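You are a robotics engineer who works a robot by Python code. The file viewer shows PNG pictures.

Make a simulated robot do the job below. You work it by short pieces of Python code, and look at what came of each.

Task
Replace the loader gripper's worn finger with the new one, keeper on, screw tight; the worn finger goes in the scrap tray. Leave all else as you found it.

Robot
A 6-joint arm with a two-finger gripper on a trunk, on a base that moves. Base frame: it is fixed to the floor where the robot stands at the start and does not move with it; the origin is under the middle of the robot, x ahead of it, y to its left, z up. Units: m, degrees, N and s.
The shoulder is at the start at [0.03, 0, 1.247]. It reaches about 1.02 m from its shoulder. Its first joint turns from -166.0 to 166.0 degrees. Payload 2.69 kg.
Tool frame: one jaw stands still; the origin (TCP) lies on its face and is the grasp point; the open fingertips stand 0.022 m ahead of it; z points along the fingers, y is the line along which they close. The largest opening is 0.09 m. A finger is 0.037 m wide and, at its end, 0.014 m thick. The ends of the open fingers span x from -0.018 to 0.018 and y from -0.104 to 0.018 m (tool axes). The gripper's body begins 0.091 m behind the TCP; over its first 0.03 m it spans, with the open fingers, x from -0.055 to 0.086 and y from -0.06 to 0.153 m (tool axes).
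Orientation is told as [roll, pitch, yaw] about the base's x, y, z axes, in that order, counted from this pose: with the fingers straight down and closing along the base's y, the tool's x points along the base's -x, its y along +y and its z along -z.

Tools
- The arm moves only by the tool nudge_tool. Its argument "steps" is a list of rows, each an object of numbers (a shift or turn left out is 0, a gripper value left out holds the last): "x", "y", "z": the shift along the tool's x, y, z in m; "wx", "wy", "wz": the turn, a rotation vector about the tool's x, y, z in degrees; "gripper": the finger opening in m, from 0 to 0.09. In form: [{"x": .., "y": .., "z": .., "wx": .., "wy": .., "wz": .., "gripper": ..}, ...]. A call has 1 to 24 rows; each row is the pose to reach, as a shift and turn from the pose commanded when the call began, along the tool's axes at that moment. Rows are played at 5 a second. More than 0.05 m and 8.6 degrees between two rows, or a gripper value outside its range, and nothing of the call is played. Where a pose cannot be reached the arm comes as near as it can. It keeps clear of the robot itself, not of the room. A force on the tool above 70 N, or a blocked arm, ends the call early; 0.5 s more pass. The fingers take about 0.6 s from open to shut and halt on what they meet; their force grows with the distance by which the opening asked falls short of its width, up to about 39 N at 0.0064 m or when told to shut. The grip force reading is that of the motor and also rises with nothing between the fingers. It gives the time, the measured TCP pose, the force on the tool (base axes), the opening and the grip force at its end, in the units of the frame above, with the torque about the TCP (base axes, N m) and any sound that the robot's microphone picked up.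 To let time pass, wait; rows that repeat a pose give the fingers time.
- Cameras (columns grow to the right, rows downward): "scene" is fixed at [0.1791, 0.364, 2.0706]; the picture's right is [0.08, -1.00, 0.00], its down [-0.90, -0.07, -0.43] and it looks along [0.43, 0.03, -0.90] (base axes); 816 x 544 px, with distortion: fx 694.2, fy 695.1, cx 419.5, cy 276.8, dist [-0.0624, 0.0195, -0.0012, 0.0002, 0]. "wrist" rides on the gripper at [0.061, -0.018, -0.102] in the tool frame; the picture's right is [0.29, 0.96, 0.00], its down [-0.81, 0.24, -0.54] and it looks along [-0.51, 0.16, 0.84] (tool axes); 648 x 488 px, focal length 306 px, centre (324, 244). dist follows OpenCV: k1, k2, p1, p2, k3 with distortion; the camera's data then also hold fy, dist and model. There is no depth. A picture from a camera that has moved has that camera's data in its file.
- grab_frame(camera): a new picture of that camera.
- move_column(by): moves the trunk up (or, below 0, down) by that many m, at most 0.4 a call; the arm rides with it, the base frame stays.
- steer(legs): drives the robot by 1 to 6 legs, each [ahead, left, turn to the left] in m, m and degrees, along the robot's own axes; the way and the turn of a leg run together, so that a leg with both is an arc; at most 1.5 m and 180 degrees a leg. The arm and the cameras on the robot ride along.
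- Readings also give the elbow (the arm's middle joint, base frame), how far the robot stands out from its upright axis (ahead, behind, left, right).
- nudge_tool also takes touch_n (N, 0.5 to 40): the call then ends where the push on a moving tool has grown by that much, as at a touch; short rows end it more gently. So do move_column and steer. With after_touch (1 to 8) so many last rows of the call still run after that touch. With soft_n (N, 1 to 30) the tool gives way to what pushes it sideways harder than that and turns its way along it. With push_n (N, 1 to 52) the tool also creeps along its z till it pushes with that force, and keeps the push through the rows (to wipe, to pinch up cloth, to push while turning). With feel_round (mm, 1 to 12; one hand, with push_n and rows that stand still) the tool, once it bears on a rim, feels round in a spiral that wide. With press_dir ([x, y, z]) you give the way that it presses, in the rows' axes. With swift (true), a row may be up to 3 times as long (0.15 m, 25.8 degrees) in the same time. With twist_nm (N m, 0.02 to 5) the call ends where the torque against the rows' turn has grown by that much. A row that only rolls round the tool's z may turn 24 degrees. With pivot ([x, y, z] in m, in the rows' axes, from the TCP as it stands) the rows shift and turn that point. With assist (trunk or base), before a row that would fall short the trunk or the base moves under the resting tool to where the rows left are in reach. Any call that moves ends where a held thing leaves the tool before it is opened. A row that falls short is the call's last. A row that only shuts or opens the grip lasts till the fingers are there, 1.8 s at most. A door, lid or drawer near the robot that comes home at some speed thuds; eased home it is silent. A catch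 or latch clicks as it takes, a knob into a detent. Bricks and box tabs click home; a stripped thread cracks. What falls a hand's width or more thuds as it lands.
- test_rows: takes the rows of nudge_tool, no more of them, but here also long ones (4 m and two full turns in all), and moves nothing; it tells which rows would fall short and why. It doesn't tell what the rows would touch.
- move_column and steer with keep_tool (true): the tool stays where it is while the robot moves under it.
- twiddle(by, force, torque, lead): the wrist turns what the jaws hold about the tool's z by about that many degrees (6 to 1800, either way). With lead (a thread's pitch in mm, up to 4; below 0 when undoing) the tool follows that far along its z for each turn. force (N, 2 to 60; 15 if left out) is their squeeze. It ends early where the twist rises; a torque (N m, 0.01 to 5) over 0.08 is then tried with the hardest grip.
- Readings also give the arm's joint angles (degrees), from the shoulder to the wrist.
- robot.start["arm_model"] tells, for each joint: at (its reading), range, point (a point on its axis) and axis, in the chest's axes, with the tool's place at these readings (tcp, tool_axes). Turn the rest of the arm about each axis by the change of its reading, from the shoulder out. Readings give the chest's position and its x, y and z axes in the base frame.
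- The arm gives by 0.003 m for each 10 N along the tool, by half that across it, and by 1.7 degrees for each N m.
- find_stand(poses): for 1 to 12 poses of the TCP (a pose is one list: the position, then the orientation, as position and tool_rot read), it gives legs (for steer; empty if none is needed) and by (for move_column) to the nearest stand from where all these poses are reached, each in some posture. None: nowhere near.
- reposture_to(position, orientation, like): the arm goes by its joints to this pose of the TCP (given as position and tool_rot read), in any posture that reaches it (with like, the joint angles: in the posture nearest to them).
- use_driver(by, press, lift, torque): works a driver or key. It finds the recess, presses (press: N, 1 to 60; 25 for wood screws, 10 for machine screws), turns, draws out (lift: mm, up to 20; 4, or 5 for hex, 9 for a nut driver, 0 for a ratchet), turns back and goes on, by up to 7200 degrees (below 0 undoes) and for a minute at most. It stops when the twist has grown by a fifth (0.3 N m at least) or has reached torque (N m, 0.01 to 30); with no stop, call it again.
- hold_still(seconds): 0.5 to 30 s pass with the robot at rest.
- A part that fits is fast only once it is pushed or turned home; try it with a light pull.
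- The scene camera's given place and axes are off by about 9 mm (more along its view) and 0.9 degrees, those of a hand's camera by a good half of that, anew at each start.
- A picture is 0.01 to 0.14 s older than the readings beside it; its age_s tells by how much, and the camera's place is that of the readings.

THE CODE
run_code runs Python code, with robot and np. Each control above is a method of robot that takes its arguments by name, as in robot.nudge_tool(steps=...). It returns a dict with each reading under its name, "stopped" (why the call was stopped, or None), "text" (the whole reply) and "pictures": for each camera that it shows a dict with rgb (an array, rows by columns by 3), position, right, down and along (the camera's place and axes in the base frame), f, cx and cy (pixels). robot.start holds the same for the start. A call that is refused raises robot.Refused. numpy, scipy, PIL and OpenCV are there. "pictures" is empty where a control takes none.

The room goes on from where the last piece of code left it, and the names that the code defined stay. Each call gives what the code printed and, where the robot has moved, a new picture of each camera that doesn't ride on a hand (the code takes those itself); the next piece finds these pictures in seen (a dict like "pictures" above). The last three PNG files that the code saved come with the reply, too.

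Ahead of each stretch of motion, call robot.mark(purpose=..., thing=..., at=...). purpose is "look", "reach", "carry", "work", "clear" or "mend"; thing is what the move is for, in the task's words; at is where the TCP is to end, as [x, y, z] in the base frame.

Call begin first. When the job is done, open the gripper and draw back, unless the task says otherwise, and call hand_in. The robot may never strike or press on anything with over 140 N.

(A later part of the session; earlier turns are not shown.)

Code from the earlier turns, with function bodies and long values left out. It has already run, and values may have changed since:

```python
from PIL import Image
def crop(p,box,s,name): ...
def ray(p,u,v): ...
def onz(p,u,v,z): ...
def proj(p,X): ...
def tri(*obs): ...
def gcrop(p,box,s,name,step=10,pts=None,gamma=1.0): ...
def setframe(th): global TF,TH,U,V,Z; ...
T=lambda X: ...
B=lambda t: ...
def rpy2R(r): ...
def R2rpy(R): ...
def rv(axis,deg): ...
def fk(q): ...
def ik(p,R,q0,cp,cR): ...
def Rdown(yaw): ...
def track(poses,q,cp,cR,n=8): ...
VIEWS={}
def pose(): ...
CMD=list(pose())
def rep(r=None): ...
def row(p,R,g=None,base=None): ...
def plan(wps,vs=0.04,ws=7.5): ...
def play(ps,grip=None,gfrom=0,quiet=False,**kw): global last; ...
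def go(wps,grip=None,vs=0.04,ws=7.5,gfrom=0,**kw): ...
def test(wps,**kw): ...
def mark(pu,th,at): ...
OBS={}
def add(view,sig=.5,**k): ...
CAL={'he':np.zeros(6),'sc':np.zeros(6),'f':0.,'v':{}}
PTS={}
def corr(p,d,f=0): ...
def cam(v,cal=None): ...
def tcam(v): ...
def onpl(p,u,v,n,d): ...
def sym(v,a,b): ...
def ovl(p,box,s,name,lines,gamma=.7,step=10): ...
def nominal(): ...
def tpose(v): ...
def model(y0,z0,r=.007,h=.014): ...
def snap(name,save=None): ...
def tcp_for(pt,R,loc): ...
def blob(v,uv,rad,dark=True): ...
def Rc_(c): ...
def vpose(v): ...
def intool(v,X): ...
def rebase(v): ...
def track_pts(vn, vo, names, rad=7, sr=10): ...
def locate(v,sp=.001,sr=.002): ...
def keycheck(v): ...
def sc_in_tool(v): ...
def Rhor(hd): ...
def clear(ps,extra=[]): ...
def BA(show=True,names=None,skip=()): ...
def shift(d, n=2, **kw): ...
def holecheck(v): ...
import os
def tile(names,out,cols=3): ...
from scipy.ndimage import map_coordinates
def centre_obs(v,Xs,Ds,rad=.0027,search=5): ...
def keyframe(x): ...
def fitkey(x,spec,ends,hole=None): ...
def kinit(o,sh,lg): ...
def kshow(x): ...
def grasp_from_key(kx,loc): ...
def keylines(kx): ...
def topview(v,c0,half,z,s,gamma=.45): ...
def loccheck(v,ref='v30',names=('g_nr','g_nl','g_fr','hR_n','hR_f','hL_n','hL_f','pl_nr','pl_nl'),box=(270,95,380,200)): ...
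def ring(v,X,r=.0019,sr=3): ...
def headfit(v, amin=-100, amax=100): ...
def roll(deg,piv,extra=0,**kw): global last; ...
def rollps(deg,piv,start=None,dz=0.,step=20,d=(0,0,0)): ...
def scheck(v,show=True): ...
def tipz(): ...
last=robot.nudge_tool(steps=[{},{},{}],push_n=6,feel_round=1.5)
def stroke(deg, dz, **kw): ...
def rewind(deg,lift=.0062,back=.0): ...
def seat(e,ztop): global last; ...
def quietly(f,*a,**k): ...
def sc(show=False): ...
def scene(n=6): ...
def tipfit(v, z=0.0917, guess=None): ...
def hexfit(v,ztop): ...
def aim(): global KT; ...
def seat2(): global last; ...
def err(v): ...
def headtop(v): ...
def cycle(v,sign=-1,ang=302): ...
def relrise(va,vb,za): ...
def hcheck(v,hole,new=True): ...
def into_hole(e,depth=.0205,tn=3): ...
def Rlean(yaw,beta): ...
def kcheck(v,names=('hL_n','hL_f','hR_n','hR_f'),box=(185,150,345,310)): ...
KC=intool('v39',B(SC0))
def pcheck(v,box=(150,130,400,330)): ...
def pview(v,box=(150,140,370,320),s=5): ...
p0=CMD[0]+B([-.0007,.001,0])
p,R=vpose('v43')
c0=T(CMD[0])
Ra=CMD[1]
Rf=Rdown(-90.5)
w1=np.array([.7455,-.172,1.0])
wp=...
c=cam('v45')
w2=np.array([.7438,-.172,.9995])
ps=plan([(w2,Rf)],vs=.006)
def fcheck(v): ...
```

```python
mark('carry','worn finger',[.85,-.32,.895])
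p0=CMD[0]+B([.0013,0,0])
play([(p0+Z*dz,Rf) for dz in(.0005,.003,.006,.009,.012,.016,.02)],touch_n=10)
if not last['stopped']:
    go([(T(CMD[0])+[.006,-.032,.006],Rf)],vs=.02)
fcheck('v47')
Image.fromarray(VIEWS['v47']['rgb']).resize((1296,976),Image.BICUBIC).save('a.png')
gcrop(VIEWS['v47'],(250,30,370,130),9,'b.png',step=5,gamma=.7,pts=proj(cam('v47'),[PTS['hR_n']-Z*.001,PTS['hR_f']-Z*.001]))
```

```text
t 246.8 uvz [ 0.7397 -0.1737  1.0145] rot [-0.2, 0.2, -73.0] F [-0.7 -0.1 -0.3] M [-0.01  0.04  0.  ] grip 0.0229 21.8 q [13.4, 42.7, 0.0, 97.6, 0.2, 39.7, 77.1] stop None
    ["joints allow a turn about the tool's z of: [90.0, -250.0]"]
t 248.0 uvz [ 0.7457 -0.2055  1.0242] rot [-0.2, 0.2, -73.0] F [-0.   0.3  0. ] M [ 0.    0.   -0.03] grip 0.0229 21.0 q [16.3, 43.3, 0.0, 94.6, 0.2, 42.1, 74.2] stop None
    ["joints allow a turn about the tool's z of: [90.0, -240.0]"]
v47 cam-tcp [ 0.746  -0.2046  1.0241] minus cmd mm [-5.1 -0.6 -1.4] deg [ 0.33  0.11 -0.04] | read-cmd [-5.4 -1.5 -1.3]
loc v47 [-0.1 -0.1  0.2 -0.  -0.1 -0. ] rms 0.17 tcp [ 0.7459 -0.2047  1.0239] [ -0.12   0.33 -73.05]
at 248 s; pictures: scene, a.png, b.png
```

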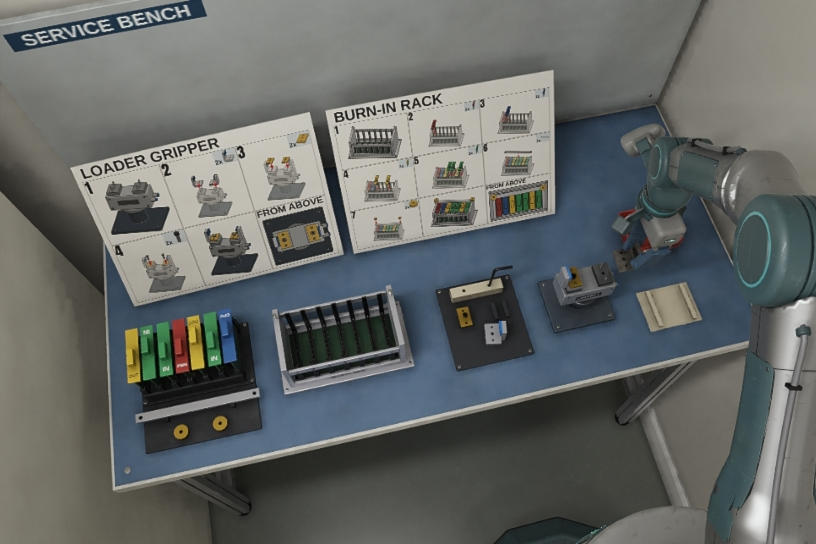

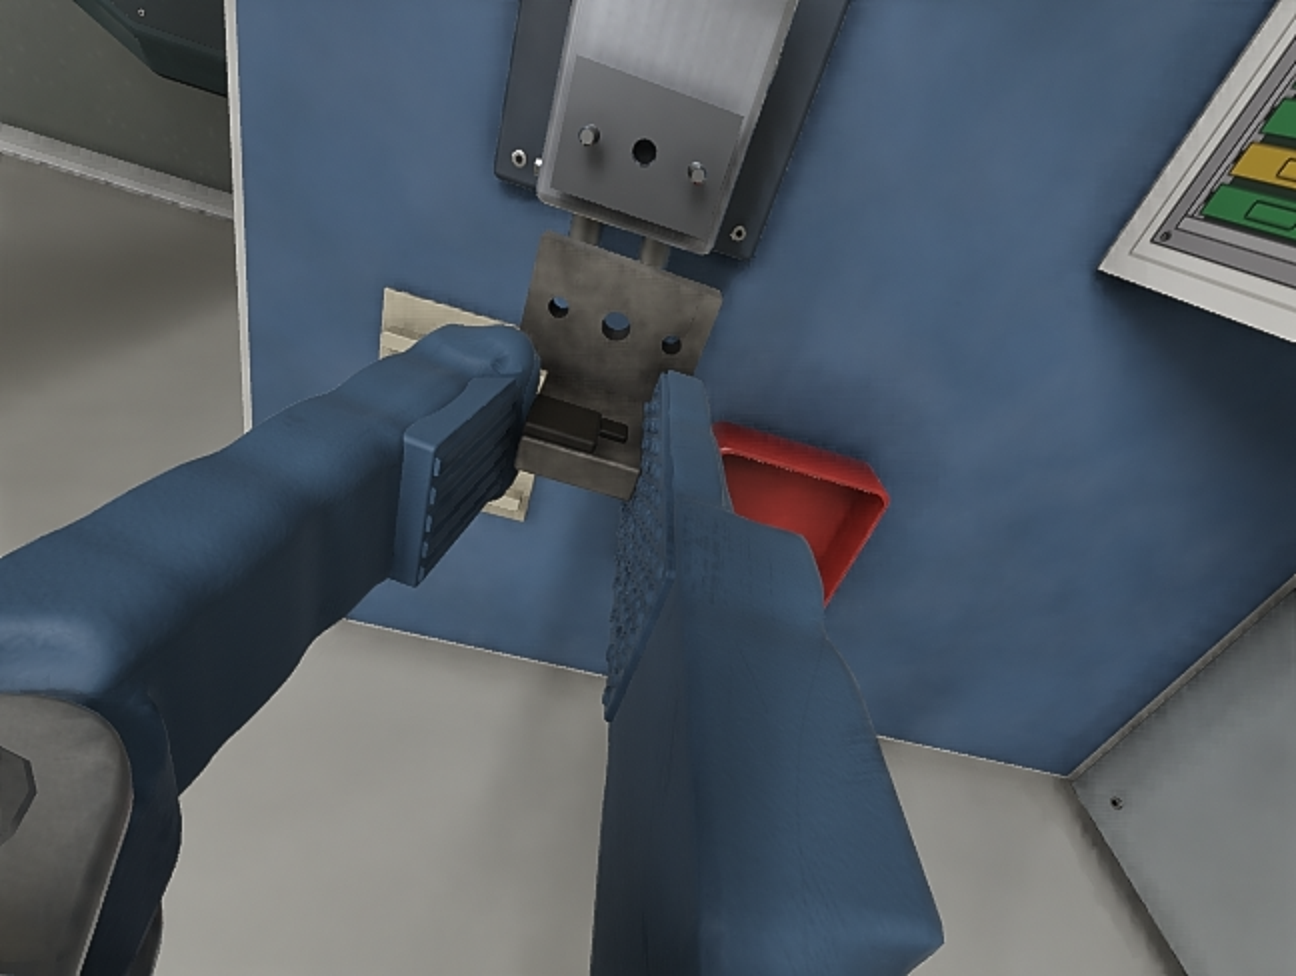

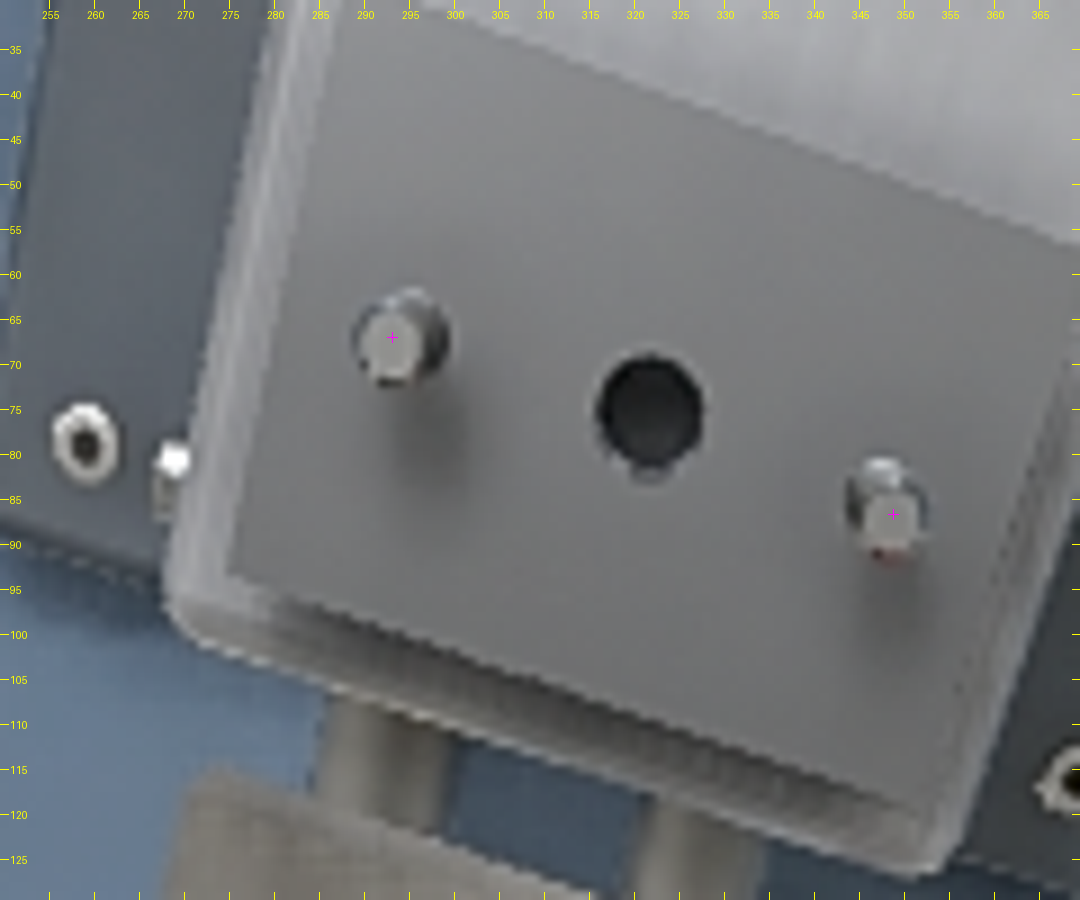

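```python
fl=tri((cam('v3'),592,245),(cam('v30'),140,144),(cam('v2'),475,259));print(T(fl[0]),fl[1])
zr=fl[0][2]
cs=np.array([T(onz(cam('v3'),*uv,zr)) for uv in[(492,213),(594,244),(536,369),(440,347)]]);print(cs);TC=cs.mean(0)
FB=intool('v46',B([.7316,-.158,.9603]));print(FB)
rebase('v47')
Rt=Rdown(-5)
d1=tcp_for([TC[0],TC[1]+.003,.852+.02],Rt,FB)
wp=[([.785,-.27,1.02],Rdown(-50)),(d1+[-.005,0,.05],Rdown(-12)),(d1,Rt)]
ps=plan(wp);clear(ps[1:-2],[(FB,.01)])
mark('carry','worn finger',d1-[0,0,.02])
play(ps)
g=snap('v48','a.png')
```

```text
[ 0.8823 -0.2602  0.8828] [array([ 0.2, -0.1]), array([-0.2,  0.5]), array([-0.5, -0.1])]
[[ 0.7947 -0.2597  0.8828]
 [ 0.8834 -0.2591  0.8828]
 [ 0.8853 -0.3686  0.8828]
 [ 0.7964 -0.3683  0.8828]]
[ 0.0139 -0.011   0.039 ]
{'loader': np.float64(0.0), 'rack': np.float64(0.372), 'newf': np.float64(0.249), 'wall': np.float64(0.113), 'poster': np.float64(-0.001), 'tray': np.float64(0.033)}
t 251.5 uvz [ 0.8538 -0.3016  0.9095] rot [-0.1, 0.0, 12.2] F [0.3 0.4 0.3] M [0.06 0.01 0.02] grip 0.0229 21.6 q [21.2, 70.5, 0.0, 56.5, -0.1, 52.7, -15.8] stop None
    ["joints allow a turn about the tool's z of: [180.0, -150.0]"]
v48 cam-tcp [ 0.854  -0.3019  0.9102] minus cmd mm [-0.7 -0.7 -0.8] deg [-0.01  0.02 -0.25] | read-cmd [-0.9 -0.4 -1.5]
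at 252 s; pictures: scene, a.png
```

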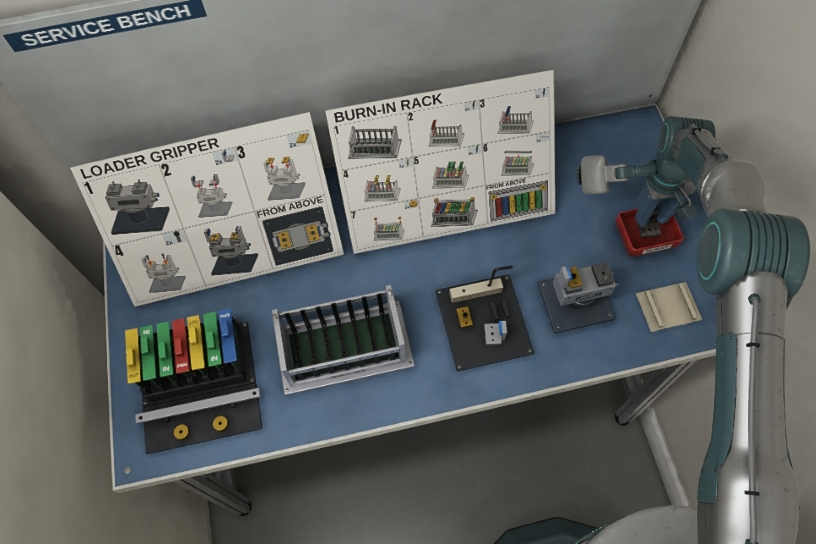

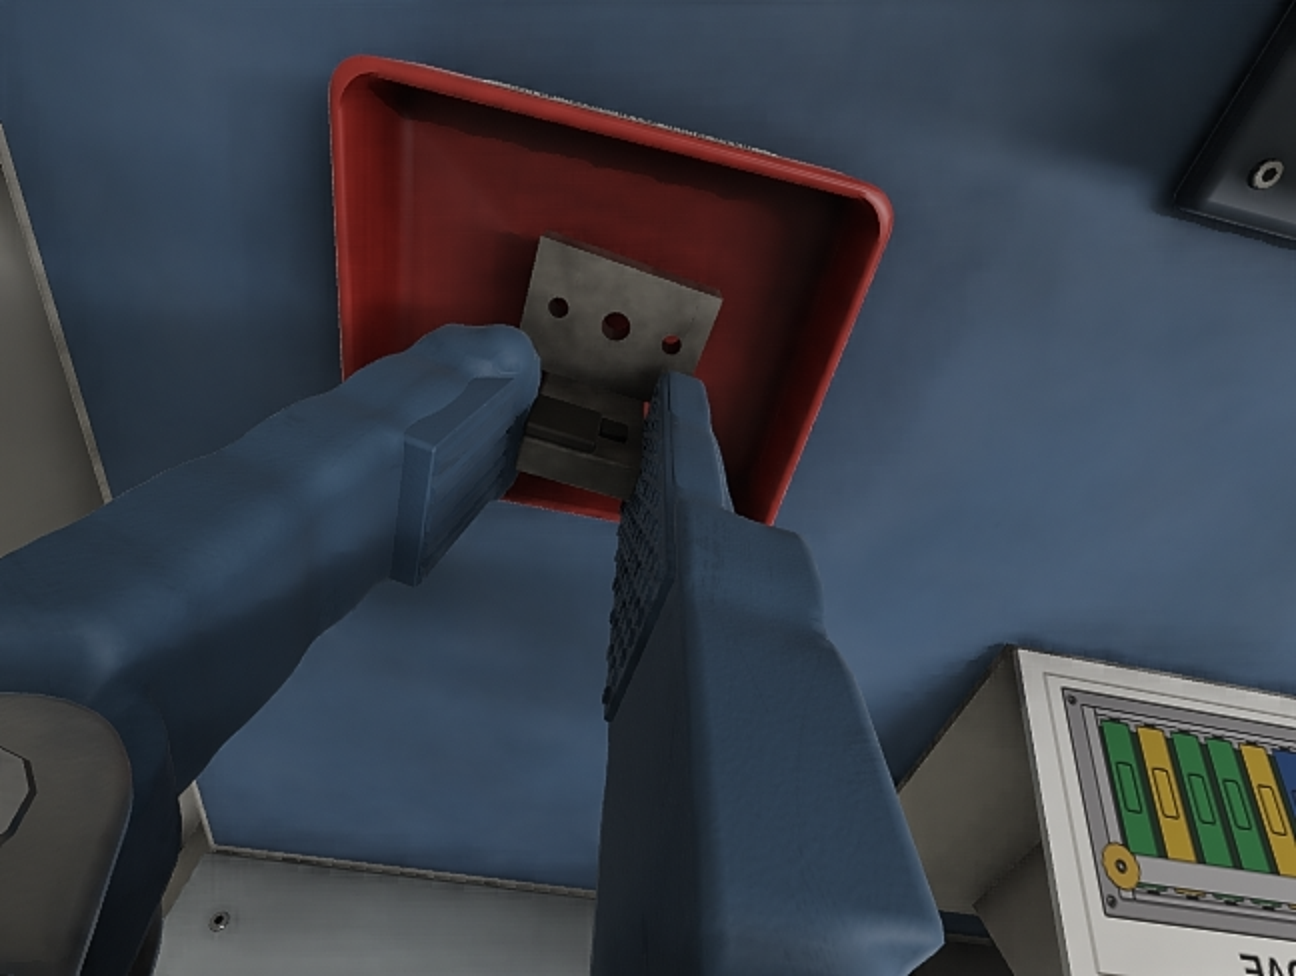

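```python
p0=CMD[0].copy()
play([(p0-Z*dz,Rt) for dz in(.005,.010,.014,.017,.019,.021,.023)],touch_n=3)
if last['stopped']:
    mark('clear','worn finger',T(CMD[0])+[0,0,.04])
    play([tuple(CMD)]*2,grip=.031,quiet=True)
    c0=T(CMD[0])
    fc=T(PTS['f_c']);ax=T(PTS['f_f']-PTS['f_n']);hd=np.degrees(np.arctan2(ax[1],ax[0]));print(hd)
    Rn=Rdown(-90+hd);FH=np.array([.019,-.0118,.031])
    n1=tcp_for(fc,Rn,FH+[0,-.006,.036])
    wp=[(c0+[0,.002,.035],Rt),(c0+[-.02,.02,.13],Rdown(-15)),([.78,-.16,1.07],Rdown(-55)),([.725,-.01,1.04],Rdown(-92)),(n1+[0,0,.035],Rn),(n1,Rn)]
    ps=plan(wp,vs=.042,ws=8.2);o=clear(ps[2:],[((0,-.045,.01),.018)])
    if o['loader']>.012:
        mark('reach','new finger',tcp_for(fc,Rn,FH))
        play(ps,grip=.038,gfrom=3)
        g=snap('v49','a.png')
```

```text
t 253.5 uvz [ 0.8548 -0.3031  0.8916] rot [-0.1, 0.0, 12.2] F [0.  0.1 0. ] M [ 0.    0.01 -0.05] grip 0.0229 21.8 q [21.3, 72.7, 0.0, 54.9, -0.1, 52.1, -15.9] stop stopped in row 7: the force on the tool changed by as much as was asked; the commanded pose now lies on the row's line, as far along as the tool got
    ["joints allow a turn about the tool's z of: [180.0, -150.0]", "stopped in row 7: the force on the tool changed by as much as was asked; the commanded pose now lies on the row's line, as far along as the tool got"]
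-11.199891911754317
{'loader': np.float64(0.028), 'rack': np.float64(0.106), 'newf': np.float64(0.007), 'wall': np.float64(0.122), 'poster': np.float64(0.0), 'tray': np.float64(0.084)}
t 258.2 uvz [0.7152 0.0325 0.9331] rot [0.0, -0.2, -83.2] F [-0.4  0.1  0.3] M [ 0.01 -0.03  0.01] grip 0.0378 0.1 q [-7.8, 48.4, 0.0, 104.1, -0.2, 27.2, 108.7] stop None
    ["joints allow a turn about the tool's z of: [60.0, -280.0]"]
v49 cam-tcp [0.7143 0.0333 0.933 ] minus cmd mm [-1.3  0.7  1.2] deg [ 0.04 -0.15  0.58] | read-cmd [-0.4 -0.   1.4]
at 258 s; pictures: scene, a.png
```

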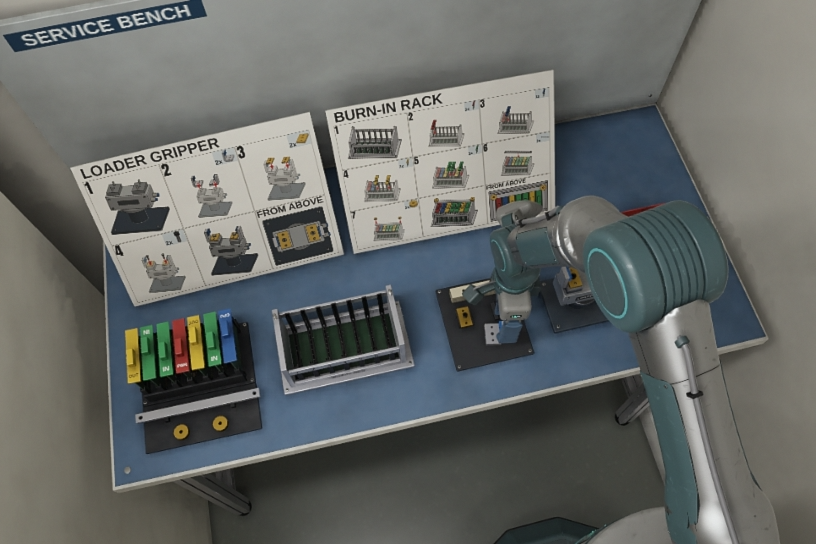

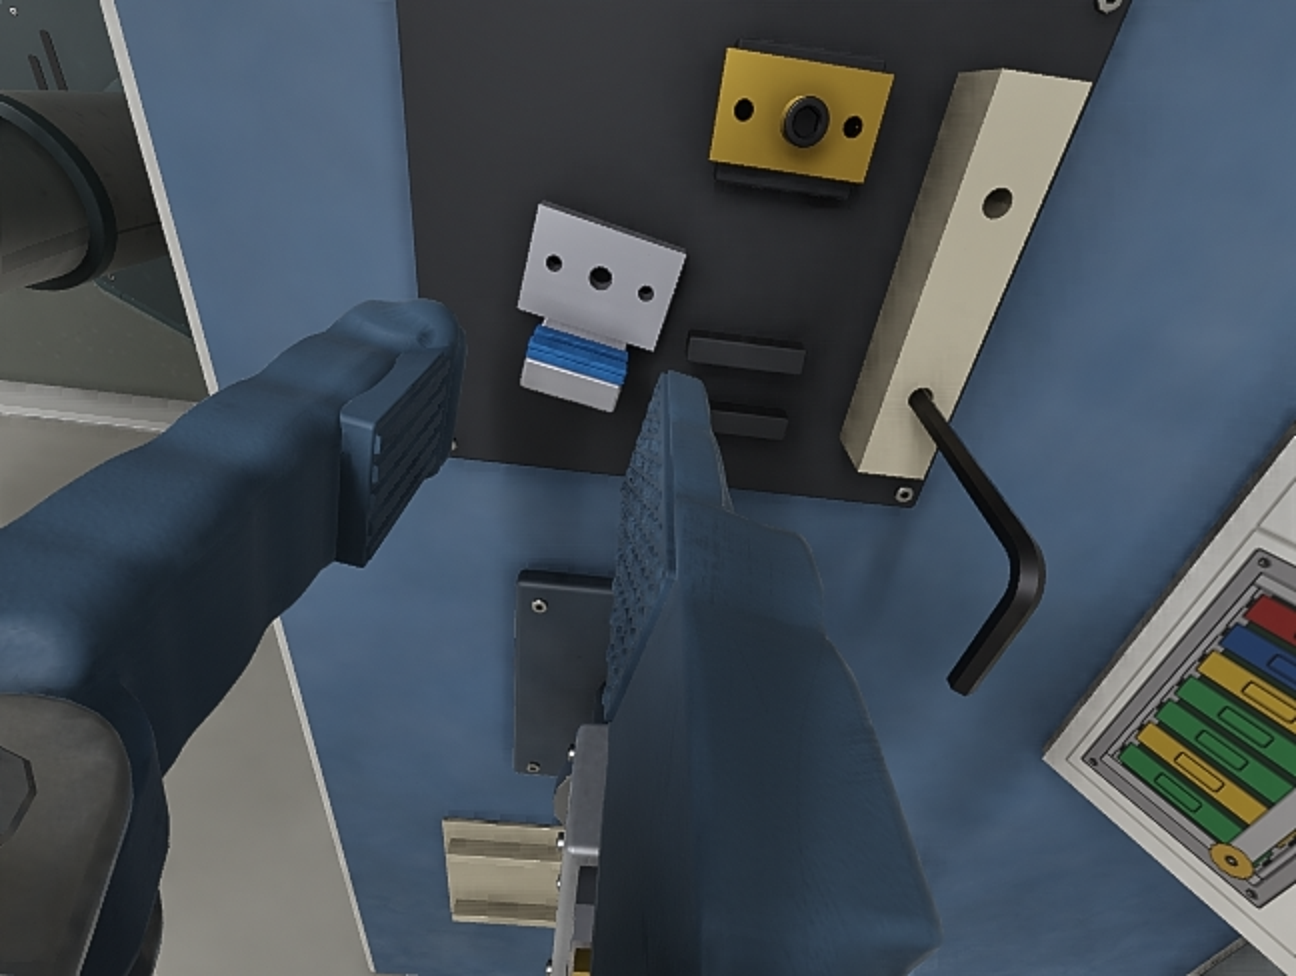

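```python
import inspect
print(CMD, rep())
print({k:np.round(v,4) for k,v in PTS.items()})
```

```text
t 258.2 uvz [0.7152 0.0325 0.9331] rot [0.0, -0.2, -83.2] F [-0.4  0.1  0.3] M [ 0.01 -0.03  0.01] grip 0.0378 0.1 q [-7.8, 48.4, 0.0, 104.1, -0.2, 27.2, 108.7] stop None
    ["joints allow a turn about the tool's z of: [60.0, -280.0]"]
[array([0.6727, 0.2463, 0.9317]), array([[-0.1097,  0.994 ,  0.    ],
       [ 0.994 ,  0.1097,  0.    ],
       [ 0.    ,  0.    , -1.    ]])] None
{'pl_nl': array([0.5861, 0.3216, 0.858 ]), 'pl_nr': array([0.6258, 0.192 , 0.858 ]), 'pl_fl': array([0.7356, 0.3674, 0.858 ]), 'pl_fr': array([0.774 , 0.2368, 0.858 ]), 'bh_l': array([0.7308, 0.3207, 0.8785]), 'bh_r': array([0.7456, 0.273 , 0.8785]), 'f_c': array([0.6529, 0.2632, 0.8647]), 'f_n': array([0.6399, 0.2618, 0.8647]), 'g_nl': array([0.6767, 0.1395, 0.8617]), 'r_nr': array([ 0.7113, -0.1408,  0.8525]), 'r_nl': array([ 0.6801, -0.0393,  0.8525]), 'r_fl': array([ 0.7594, -0.0155,  0.8525]), 'r_fr': array([ 0.7905, -0.1165,  0.8525]), 'ktip': array([ 0.6989, -0.0365,  0.8637]), 'kshort': array([ 0.7577, -0.1151,  0.8652]), 'railL': array([ 0.6903, -0.0574,  0.8623]), 'railR': array([ 0.711 , -0.1246,  0.8623]), 'g_nr': array([0.7072, 0.04  , 0.8617]), 'kmark': array([ 0.713 , -0.0816,  0.8674]), 'kR_nl': array([0.7224, 0.0789, 0.973 ]), 'kR_fl': array([0.7589, 0.0902, 0.9732]), 'kR_fr': array([0.7655, 0.0689, 0.9731]), 'kR_nr': array([0.7287, 0.0576, 0.9735]), 'hR_n': array([0.7314, 0.0702, 0.9733]), 'hR_f': array([0.7562, 0.0778, 0.9733]), 'sR': array([0.7437, 0.0741, 0.9789]), 'hL_n': array([0.7138, 0.1276, 0.9733]), 'sL': array([0.7263, 0.1319, 0.9776]), 'kL_nl': array([0.7049, 0.1368, 0.9717]), 'kL_nr': array([0.7114, 0.1154, 0.9717]), 'b_nl': array([0.7372, 0.0558, 0.9998]), 'b_fl':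 array([0.7594, 0.0627, 1.0002]), 'b_fr': array([0.7617, 0.0557, 1.0002]), 'b_nr': array([0.7394, 0.0491, 1.0008]), 'g_fl': array([0.761 , 0.1666, 0.864 ]), 'tc': array([ 0.6853, -0.2623,  0.8489]), 'bk_nl': array([0.7136, 0.3419, 0.8788]), 'bk_fl': array([0.7336, 0.3478, 0.8781]), 'f_f': array([0.6656, 0.2646, 0.8645]), 'n_fr': array([0.6671, 0.2419, 0.8963]), 'n_nr': array([0.6435, 0.2392, 0.8959]), 'hL_f': array([0.7386, 0.1352, 0.9735]), 'kL_fl': array([0.7414, 0.1471, 0.9734]), 'g_fr': array([0.7933, 0.0663, 0.862 ]), 'kL_fr': array([0.7478, 0.1264, 0.9735])}
at 258 s; pictures: none, as the robot has not moved
```

```python
Image.fromarray(VIEWS['v49']['rgb']).resize((1296,976),Image.BICUBIC).save('a.png')
Image.fromarray(VIEWS['v46']['rgb']).resize((1296,976),Image.BICUBIC).save('b.png')
Image.fromarray(VIEWS['v47']['rgb']).resize((1296,976),Image.BICUBIC).save('c.png')
print([k for k in OBS if k[1] in('f_c','f_n','f_f')])
```

```text
[('sc', 'f_c'), ('v0', 'f_c'), ('sc', 'f_n'), ('v0', 'f_n'), ('v1', 'f_n'), ('v27', 'f_c'), ('v27', 'f_n'), ('v27', 'f_f'), ('sc', 'f_f'), ('v28', 'f_c'), ('v28', 'f_n'), ('v28', 'f_f'), ('v34', 'f_c'), ('v34', 'f_n'), ('v34', 'f_f'), ('v35', 'f_c'), ('v35', 'f_n'), ('v35', 'f_f'), ('v36', 'f_c'), ('v36', 'f_n'), ('v36', 'f_f')]
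at 258 s; pictures: a.png, b.png, c.png
```

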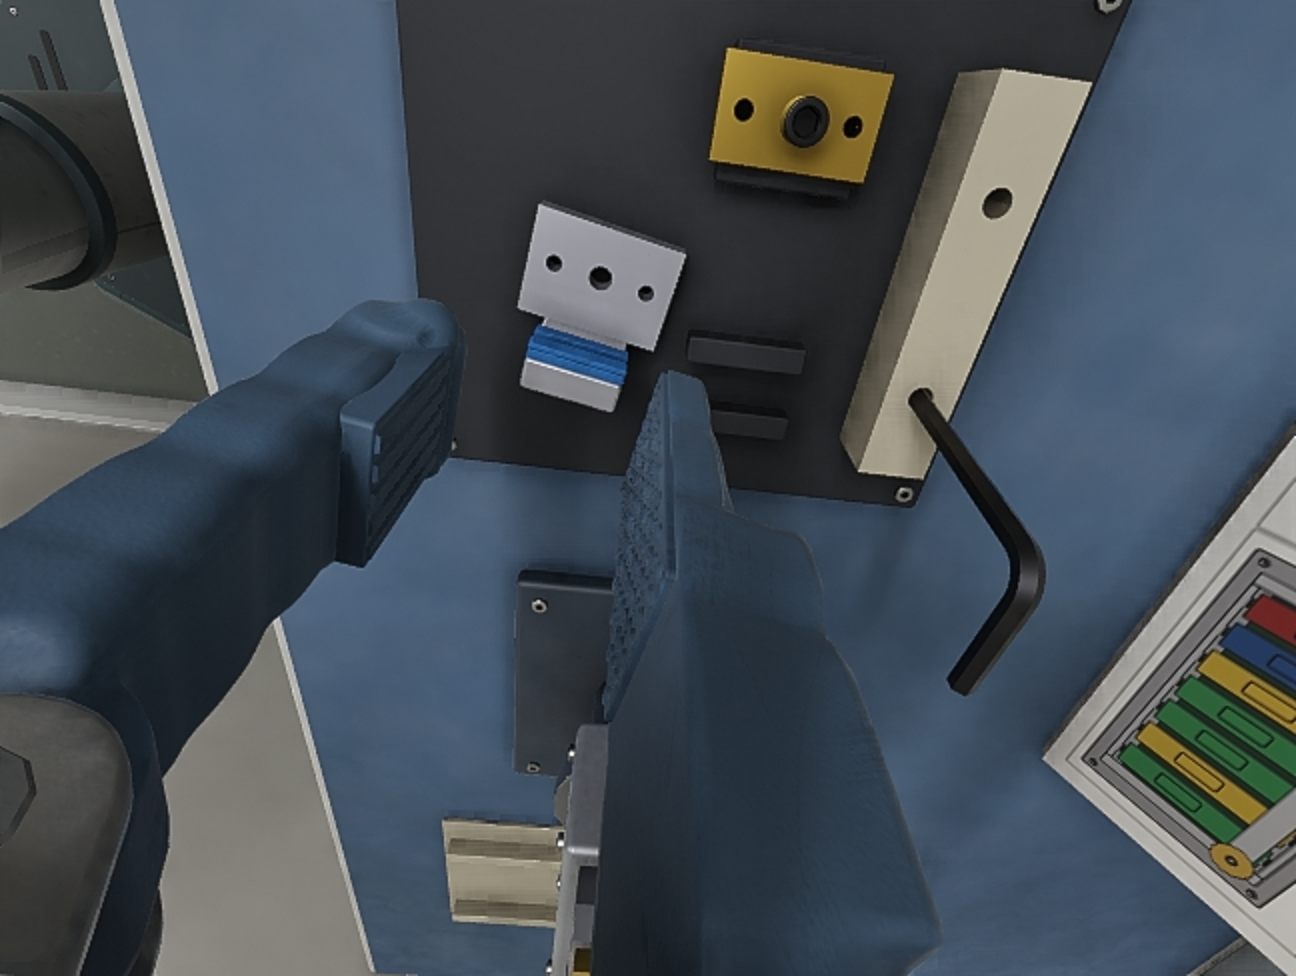

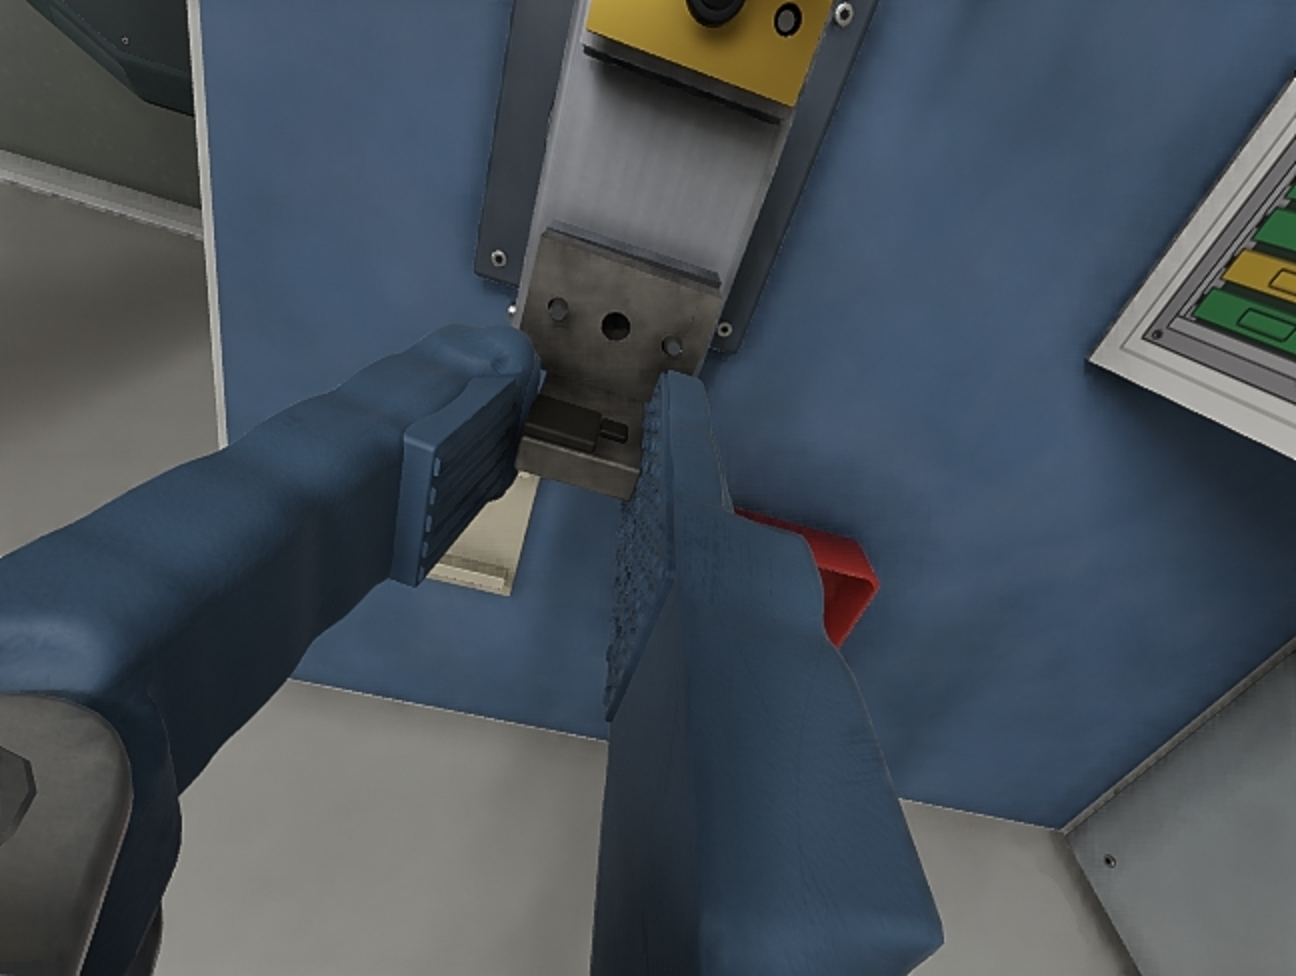

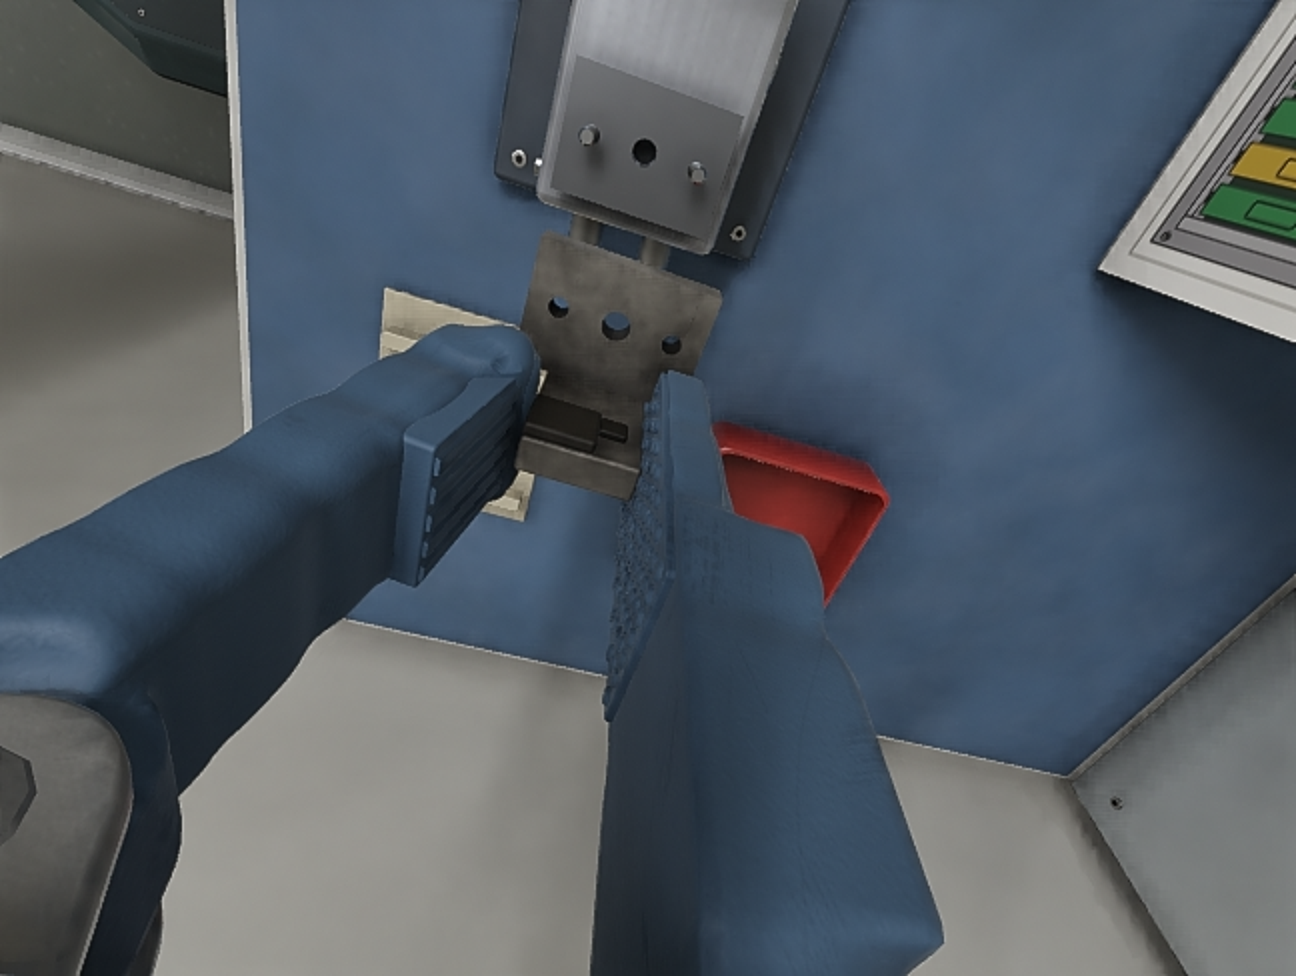

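```python
v='v49'
o={'f_n':blob(v,(277,131),6),'f_c':blob(v,(300,138.5),8),'f_f':blob(v,(323,146),6),'bh_l':blob(v,(498.5,101),10)}
o2=track_pts(v,'v27',['pl_fr','pl_nr','pl_fl'],rad=5,sr=6)
print(o,o2,{n:proj(cam(v),PTS[n]).round(1) for n in list(o)+['pl_fr','pl_nr','pl_fl','g_nl']})
add(v,**o);locate(v)
for n in('f_n','f_c','f_f'):
    X=onz(cam(v),*o[n],.8655);print(n,T(X),intool(v,X).round(4))
print('worn in hand')
for px in[(278.5,153.5),(307.5,162.7),(335.5,172)]:
    X=onz(cam('v46'),*px,.9683);print(T(X),intool('v46',X).round(4))
print(T(vpose('v46')[0]),R2rpy(vpose('v46')[1]))
print(fc,tcp_for(fc,Rn,FH))
gcrop(VIEWS[v],(240,85,370,220),7,'a.png',gamma=.8,pts=list(o.values())+list(proj(cam(v),[PTS['n_fr'],PTS['n_nr']])))
```

```text
{'f_n': (np.float64(276.43), np.float64(130.85)), 'f_c': (np.float64(299.71), np.float64(138.1)), 'f_f': (np.float64(322.28), np.float64(145.84)), 'bh_l': (np.float64(498.21), np.float64(100.34))} {} {'f_n': array([[278.2, 130.9]]), 'f_c': array([[301.5, 138.6]]), 'f_f': array([[324. , 145.8]]), 'bh_l': array([[499.6, 100.6]]), 'pl_fr': array([[451.1, 246.2]]), 'pl_nr': array([[223.6, 220.4]]), 'pl_fl': array([[557.1,  -3.7]]), 'g_nl': array([[270.4, 302.3]])}
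loc v49 [ 0.8 -0.1  0.4 -0.   0.4  0.2] rms 0.31 tcp [0.7152 0.0332 0.9326] [  0.17   0.07 -83.12]
f_n [0.6892 0.0573 0.8655] [ 0.0188 -0.0302  0.067 ]
f_c [0.7018 0.055  0.8655] [ 0.0189 -0.0173  0.0671]
f_f [0.7144 0.0523 0.8655] [ 0.0186 -0.0045  0.0671]
worn in hand
[ 0.7185 -0.1531  0.9683] [ 0.0188 -0.0241  0.031 ]
[ 0.7317 -0.1533  0.9683] [ 0.0186 -0.0109  0.031 ]
[ 0.7449 -0.1538  0.9683] [0.0183 0.0023 0.0311]
[ 0.7423 -0.1721  0.9993] [  0.2286   0.2379 -72.958 ]
[0.7018 0.0547 0.8647] [0.7097 0.0337 0.8957]
at 258 s; pictures: a.png
```

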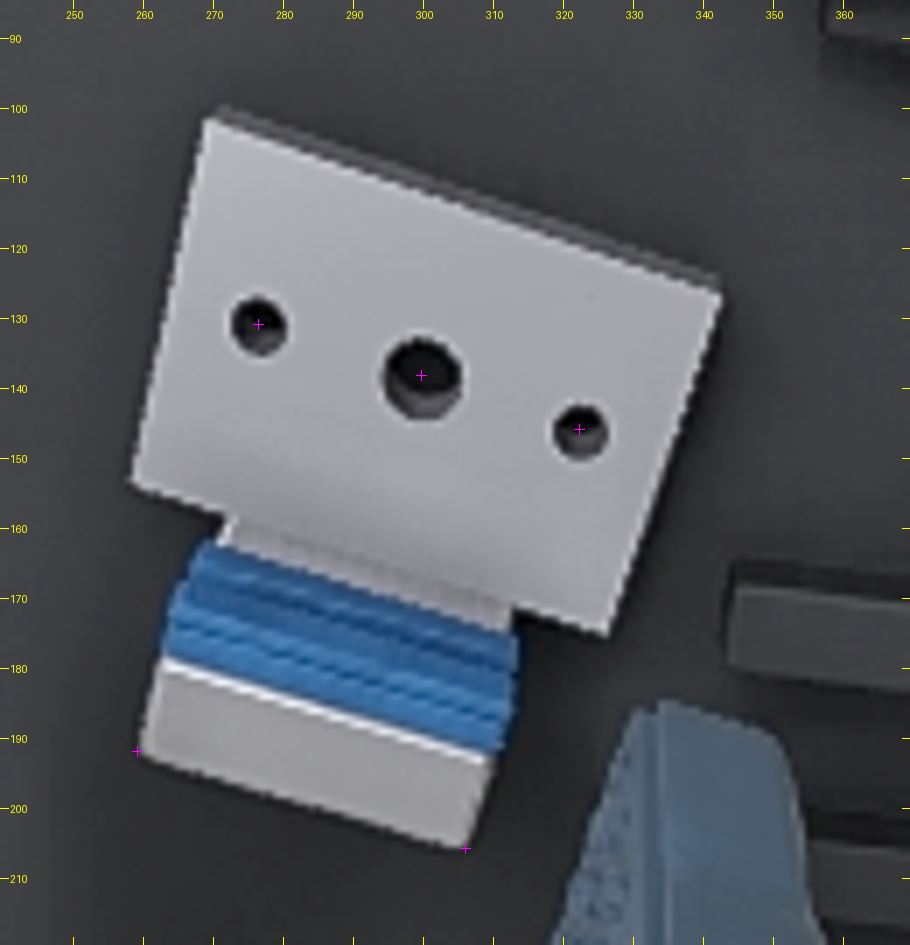

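```python
rebase('v49')
fc=T(onz(cam('v49'),299.8,138.5,.8650))
tg=tcp_for(fc,Rn,[.019,-.0126,.031]);print(tg)
mark('reach','new finger',tg)
go([(tg+np.array([.0015,0,.012]),Rn),(tg,Rn)],vs=.015)
g=snap('v50');o={n:blob('v50',proj(cam('v50'),PTS[n])[0],8 if n!='f_c' else 10) for n in('f_n','f_c','f_f')};add('v50',**o);locate('v50');print(intool('v50',B(fc)).round(4))
gcrop(g,(200,90,390,280),5,'a.png',gamma=.8,pts=list(o.values()))
```

```text
[0.7105 0.0336 0.896 ]
t 260.1 uvz [0.7098 0.0331 0.8939] rot [-0.1, -0.1, -84.1] F [ 0.   0.  -0.1] M [ 0.   -0.02 -0.03] grip 0.0378 0.0 q [-7.8, 52.7, 0.0, 103.7, -0.3, 23.4, 109.8] stop None
    ["joints allow a turn about the tool's z of: [60.0, -280.0]"]
v50 cam-tcp [0.7084 0.0337 0.8949] minus cmd mm [-2.1  0.1 -1.1] deg [-0.02  0.07 -0.52] | read-cmd [-0.7 -0.5 -2.1]
loc v50 [ 2.   0.5  0.6 -0.3  0.9 -0.3] rms 0.88 tcp [0.7105 0.0331 0.8947] [ -0.03  -0.04 -84.18]
[ 0.0194 -0.0128  0.0297]
at 260 s; pictures: scene, a.png
```

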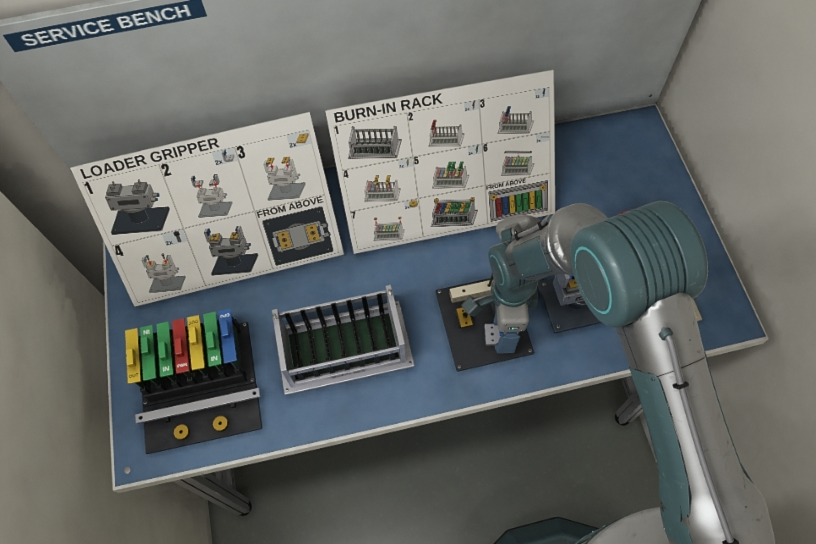

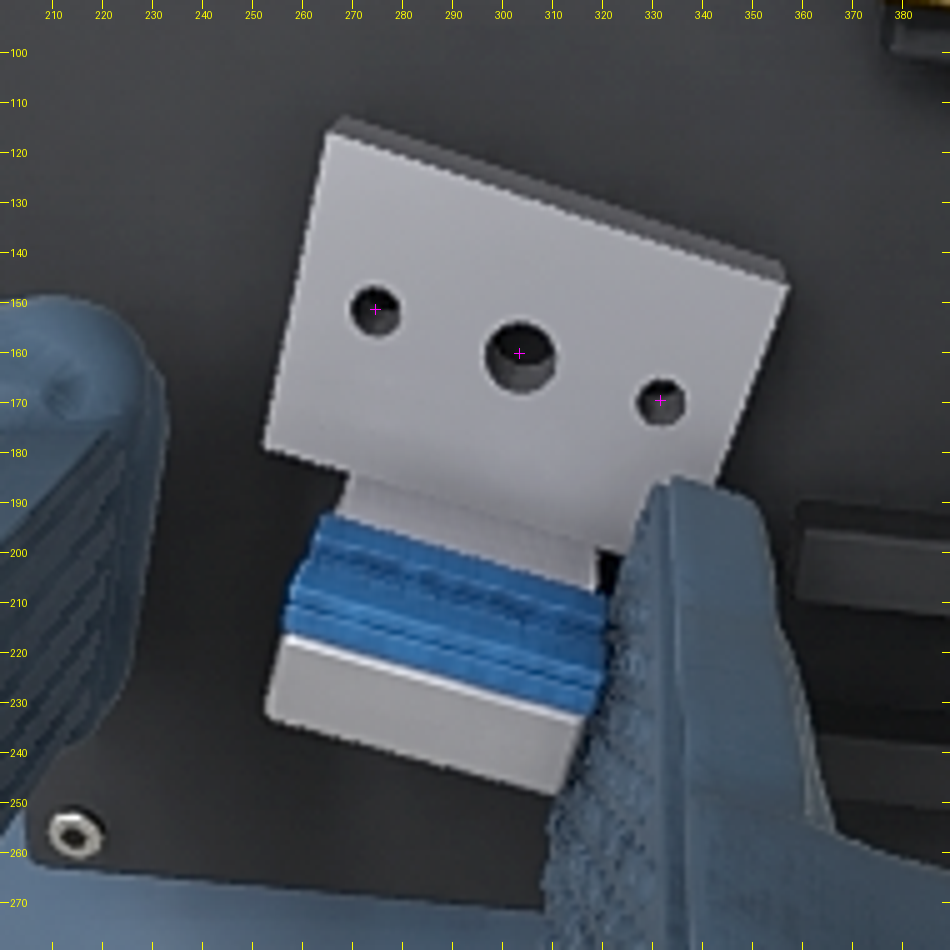

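```python
play([tuple(CMD)]*1,grip=.019)
g=snap('v51');o={n:blob('v51',px,8 if n!='f_c' else 10) for n,px in zip(('f_n','f_c','f_f'),[(278.5,153.5),(307.5,162.7),(335.5,172)])};print(o)
gcrop(g,(200,90,390,280),5,'a.png',gamma=.8,pts=list(o.values()))
```

```text
t 261.3 uvz [0.7097 0.0333 0.8943] rot [-0.1, -0.2, -84.1] F [-0.5  1.1 -0.8] M [ 0.04 -0.01 -0.05] grip 0.023 22.8 q [-7.9, 52.7, 0.0, 103.7, -0.4, 23.6, 110.0] stop None
    ['mean force: [-0.25, 0.08, 0.09]', "joints allow a turn about the tool's z of: [60.0, -280.0]"]
v51 cam-tcp [0.7083 0.0339 0.8954] minus cmd mm [-2.2  0.3 -0.6] deg [-0.07  0.16 -0.54] | read-cmd [-0.8 -0.3 -1.7]
{'f_n': (np.float64(276.17), np.float64(153.28)), 'f_c': (np.float64(305.01), np.float64(161.59)), 'f_f': (np.float64(333.14), np.float64(170.84))}
at 261 s; pictures: scene, a.png
```

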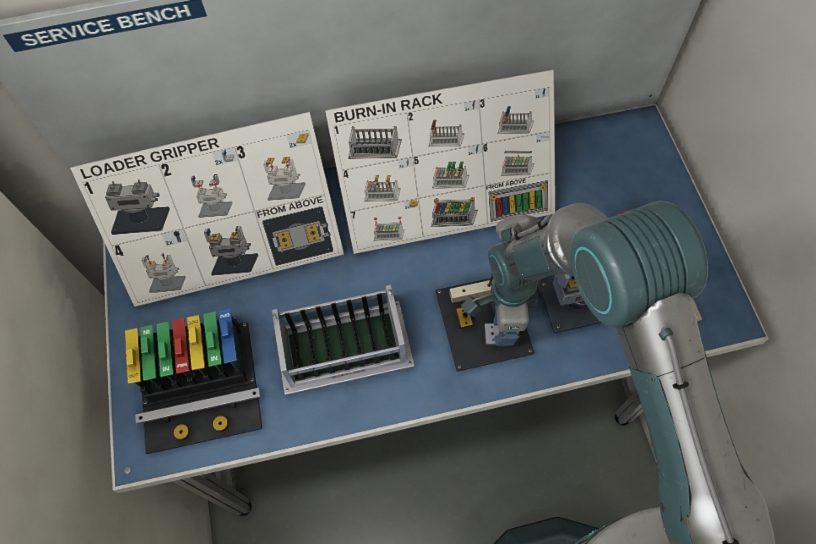

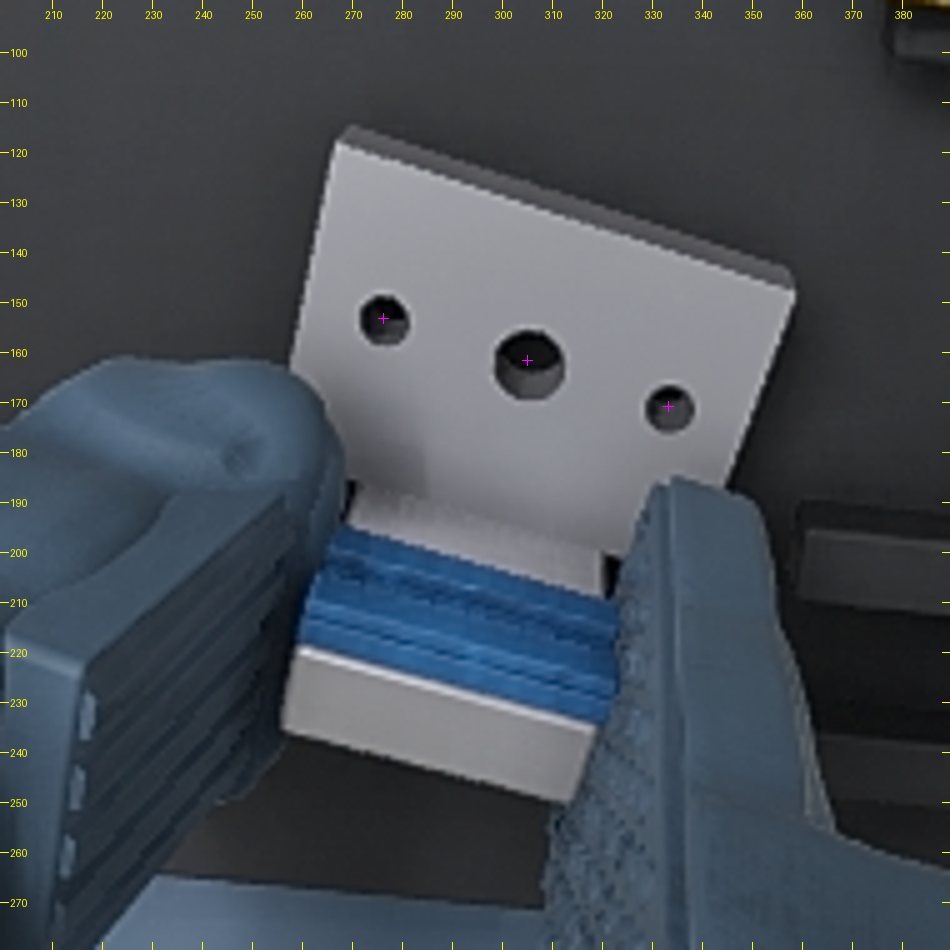

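```python
def circfit(v,uv,r0,z,toolframe=False,sr=2.0,dark=True):
    # fit a circle (radius r0, in plane z) by edge contrast; returns pixel centre
    c=tcam(v) if toolframe else cam(v);A=VIEWS[v]['rgb'].astype(float).mean(2);a=np.linspace(0,2*np.pi,48,endpoint=False)
    X=onz(c,*uv,z);e=np.stack([np.cos(a),np.sin(a),0*a],1);best=(-1e9,)
    for r in r0+np.array([-.0002,-.0001,0,.0001,.0002]):
        ci,co=proj(c,X+(r-.0003)*e),proj(c,X+(r+.0003)*e)
        for dx in np.arange(-sr,sr+.01,.1):
            for dy in np.arange(-sr,sr+.01,.1):
                d=map_coordinates(A,(co+[dx,dy])[:,::-1].T,order=1)-map_coordinates(A,(ci+[dx,dy])[:,::-1].T,order=1)
                s=np.sqrt(np.abs(d)).mean() if dark is None else (np.sign(d)*np.sqrt(np.abs(d))).mean()*(1 if dark else -1)
                if s>best[0]: best=(s,dx,dy,r)
    return np.array(uv)+best[1:3],best[3]
NH={}
for n,r in(('f_n',.0022),('f_c',.0032),('f_f',.0022)):
    px,rr=circfit('v51',o[n],r,.031,True);NH[n]=onz(tcam('v51'),*px,.031);print(n,px,rr,NH[n].round(4))
WH={}
for n,r,px in(('f_n',.0022,(279,153.3)),('f_c',.0032,(307.6,162.6)),('f_f',.0022,(335.3,171.9))):
    px,rr=circfit('v47',px,r,.031,True,sr=1.2,dark=None);WH[n]=onz(tcam('v47'),*px,.031);print(n,px,rr,WH[n].round(4))
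for H in(NH,WH): d=H['f_f']-H['f_n'];print(np.linalg.norm(d),np.degrees(np.arctan2(d[0],d[1])))
tgF=tcp_for([.7317,-.1533,.9683],Rf,NH['f_c']);print(tgF)
p0=T(CMD[0])
wps=[(p0+[0,0,.035],Rn),([.715,.018,1.02],Rdown(-98)),([.725,-.045,1.058],Rdown(-94)),([.738,-.135,1.055],Rf),(tgF+[0,0,.03],Rf),(tgF+[0,0,.019],Rf)]
ps=plan(wps,.035);clear(ps,[((.02,-.012,.03),.012)])
mark('carry','new finger',tgF)
play(ps)
g=snap('v52','a.png')
```

```text
f_n [276.37 153.78] 0.0022 [ 0.0184 -0.025   0.031 ]
f_c [305.41 162.79] 0.0032 [ 0.0183 -0.0118  0.031 ]
f_f [333.54 171.44] 0.0022 [0.0183 0.0014 0.031 ]
f_n [278.7 153.6] 0.0022 [ 0.0187 -0.024   0.031 ]
f_c [307.5 162.8] 0.0032 [ 0.0186 -0.0109  0.031 ]
f_f [335.2 172.2] 0.0022 [0.0182 0.0022 0.031 ]
0.026352728706033755 -0.17019513623871615
0.02622691187791475 -1.2480208734168348
[ 0.7433 -0.1717  0.9993]
{'loader': np.float64(-0.012), 'rack': np.float64(0.095), 'newf': np.float64(-0.012), 'wall': np.float64(0.242), 'poster': np.float64(0.04), 'tray': np.float64(0.142)}
t 264.8 uvz [ 0.7422 -0.1741  1.0155] rot [-0.1, 0.0, -73.4] F [ 0.1  1.1 -0.1] M [-0.02  0.01 -0.01] grip 0.023 22.8 q [13.2, 42.8, 0.0, 97.3, -0.3, 39.8, 78.0] stop None
    ["joints allow a turn about the tool's z of: [90.0, -250.0]"]
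v52 cam-tcp [ 0.7426 -0.1722  1.0161] minus cmd mm [-0.7 -0.5 -2.2] deg [-0.06  0.11 -0.37] | read-cmd [-1.1 -2.4 -2.8]
at 265 s; pictures: scene, a.png
```

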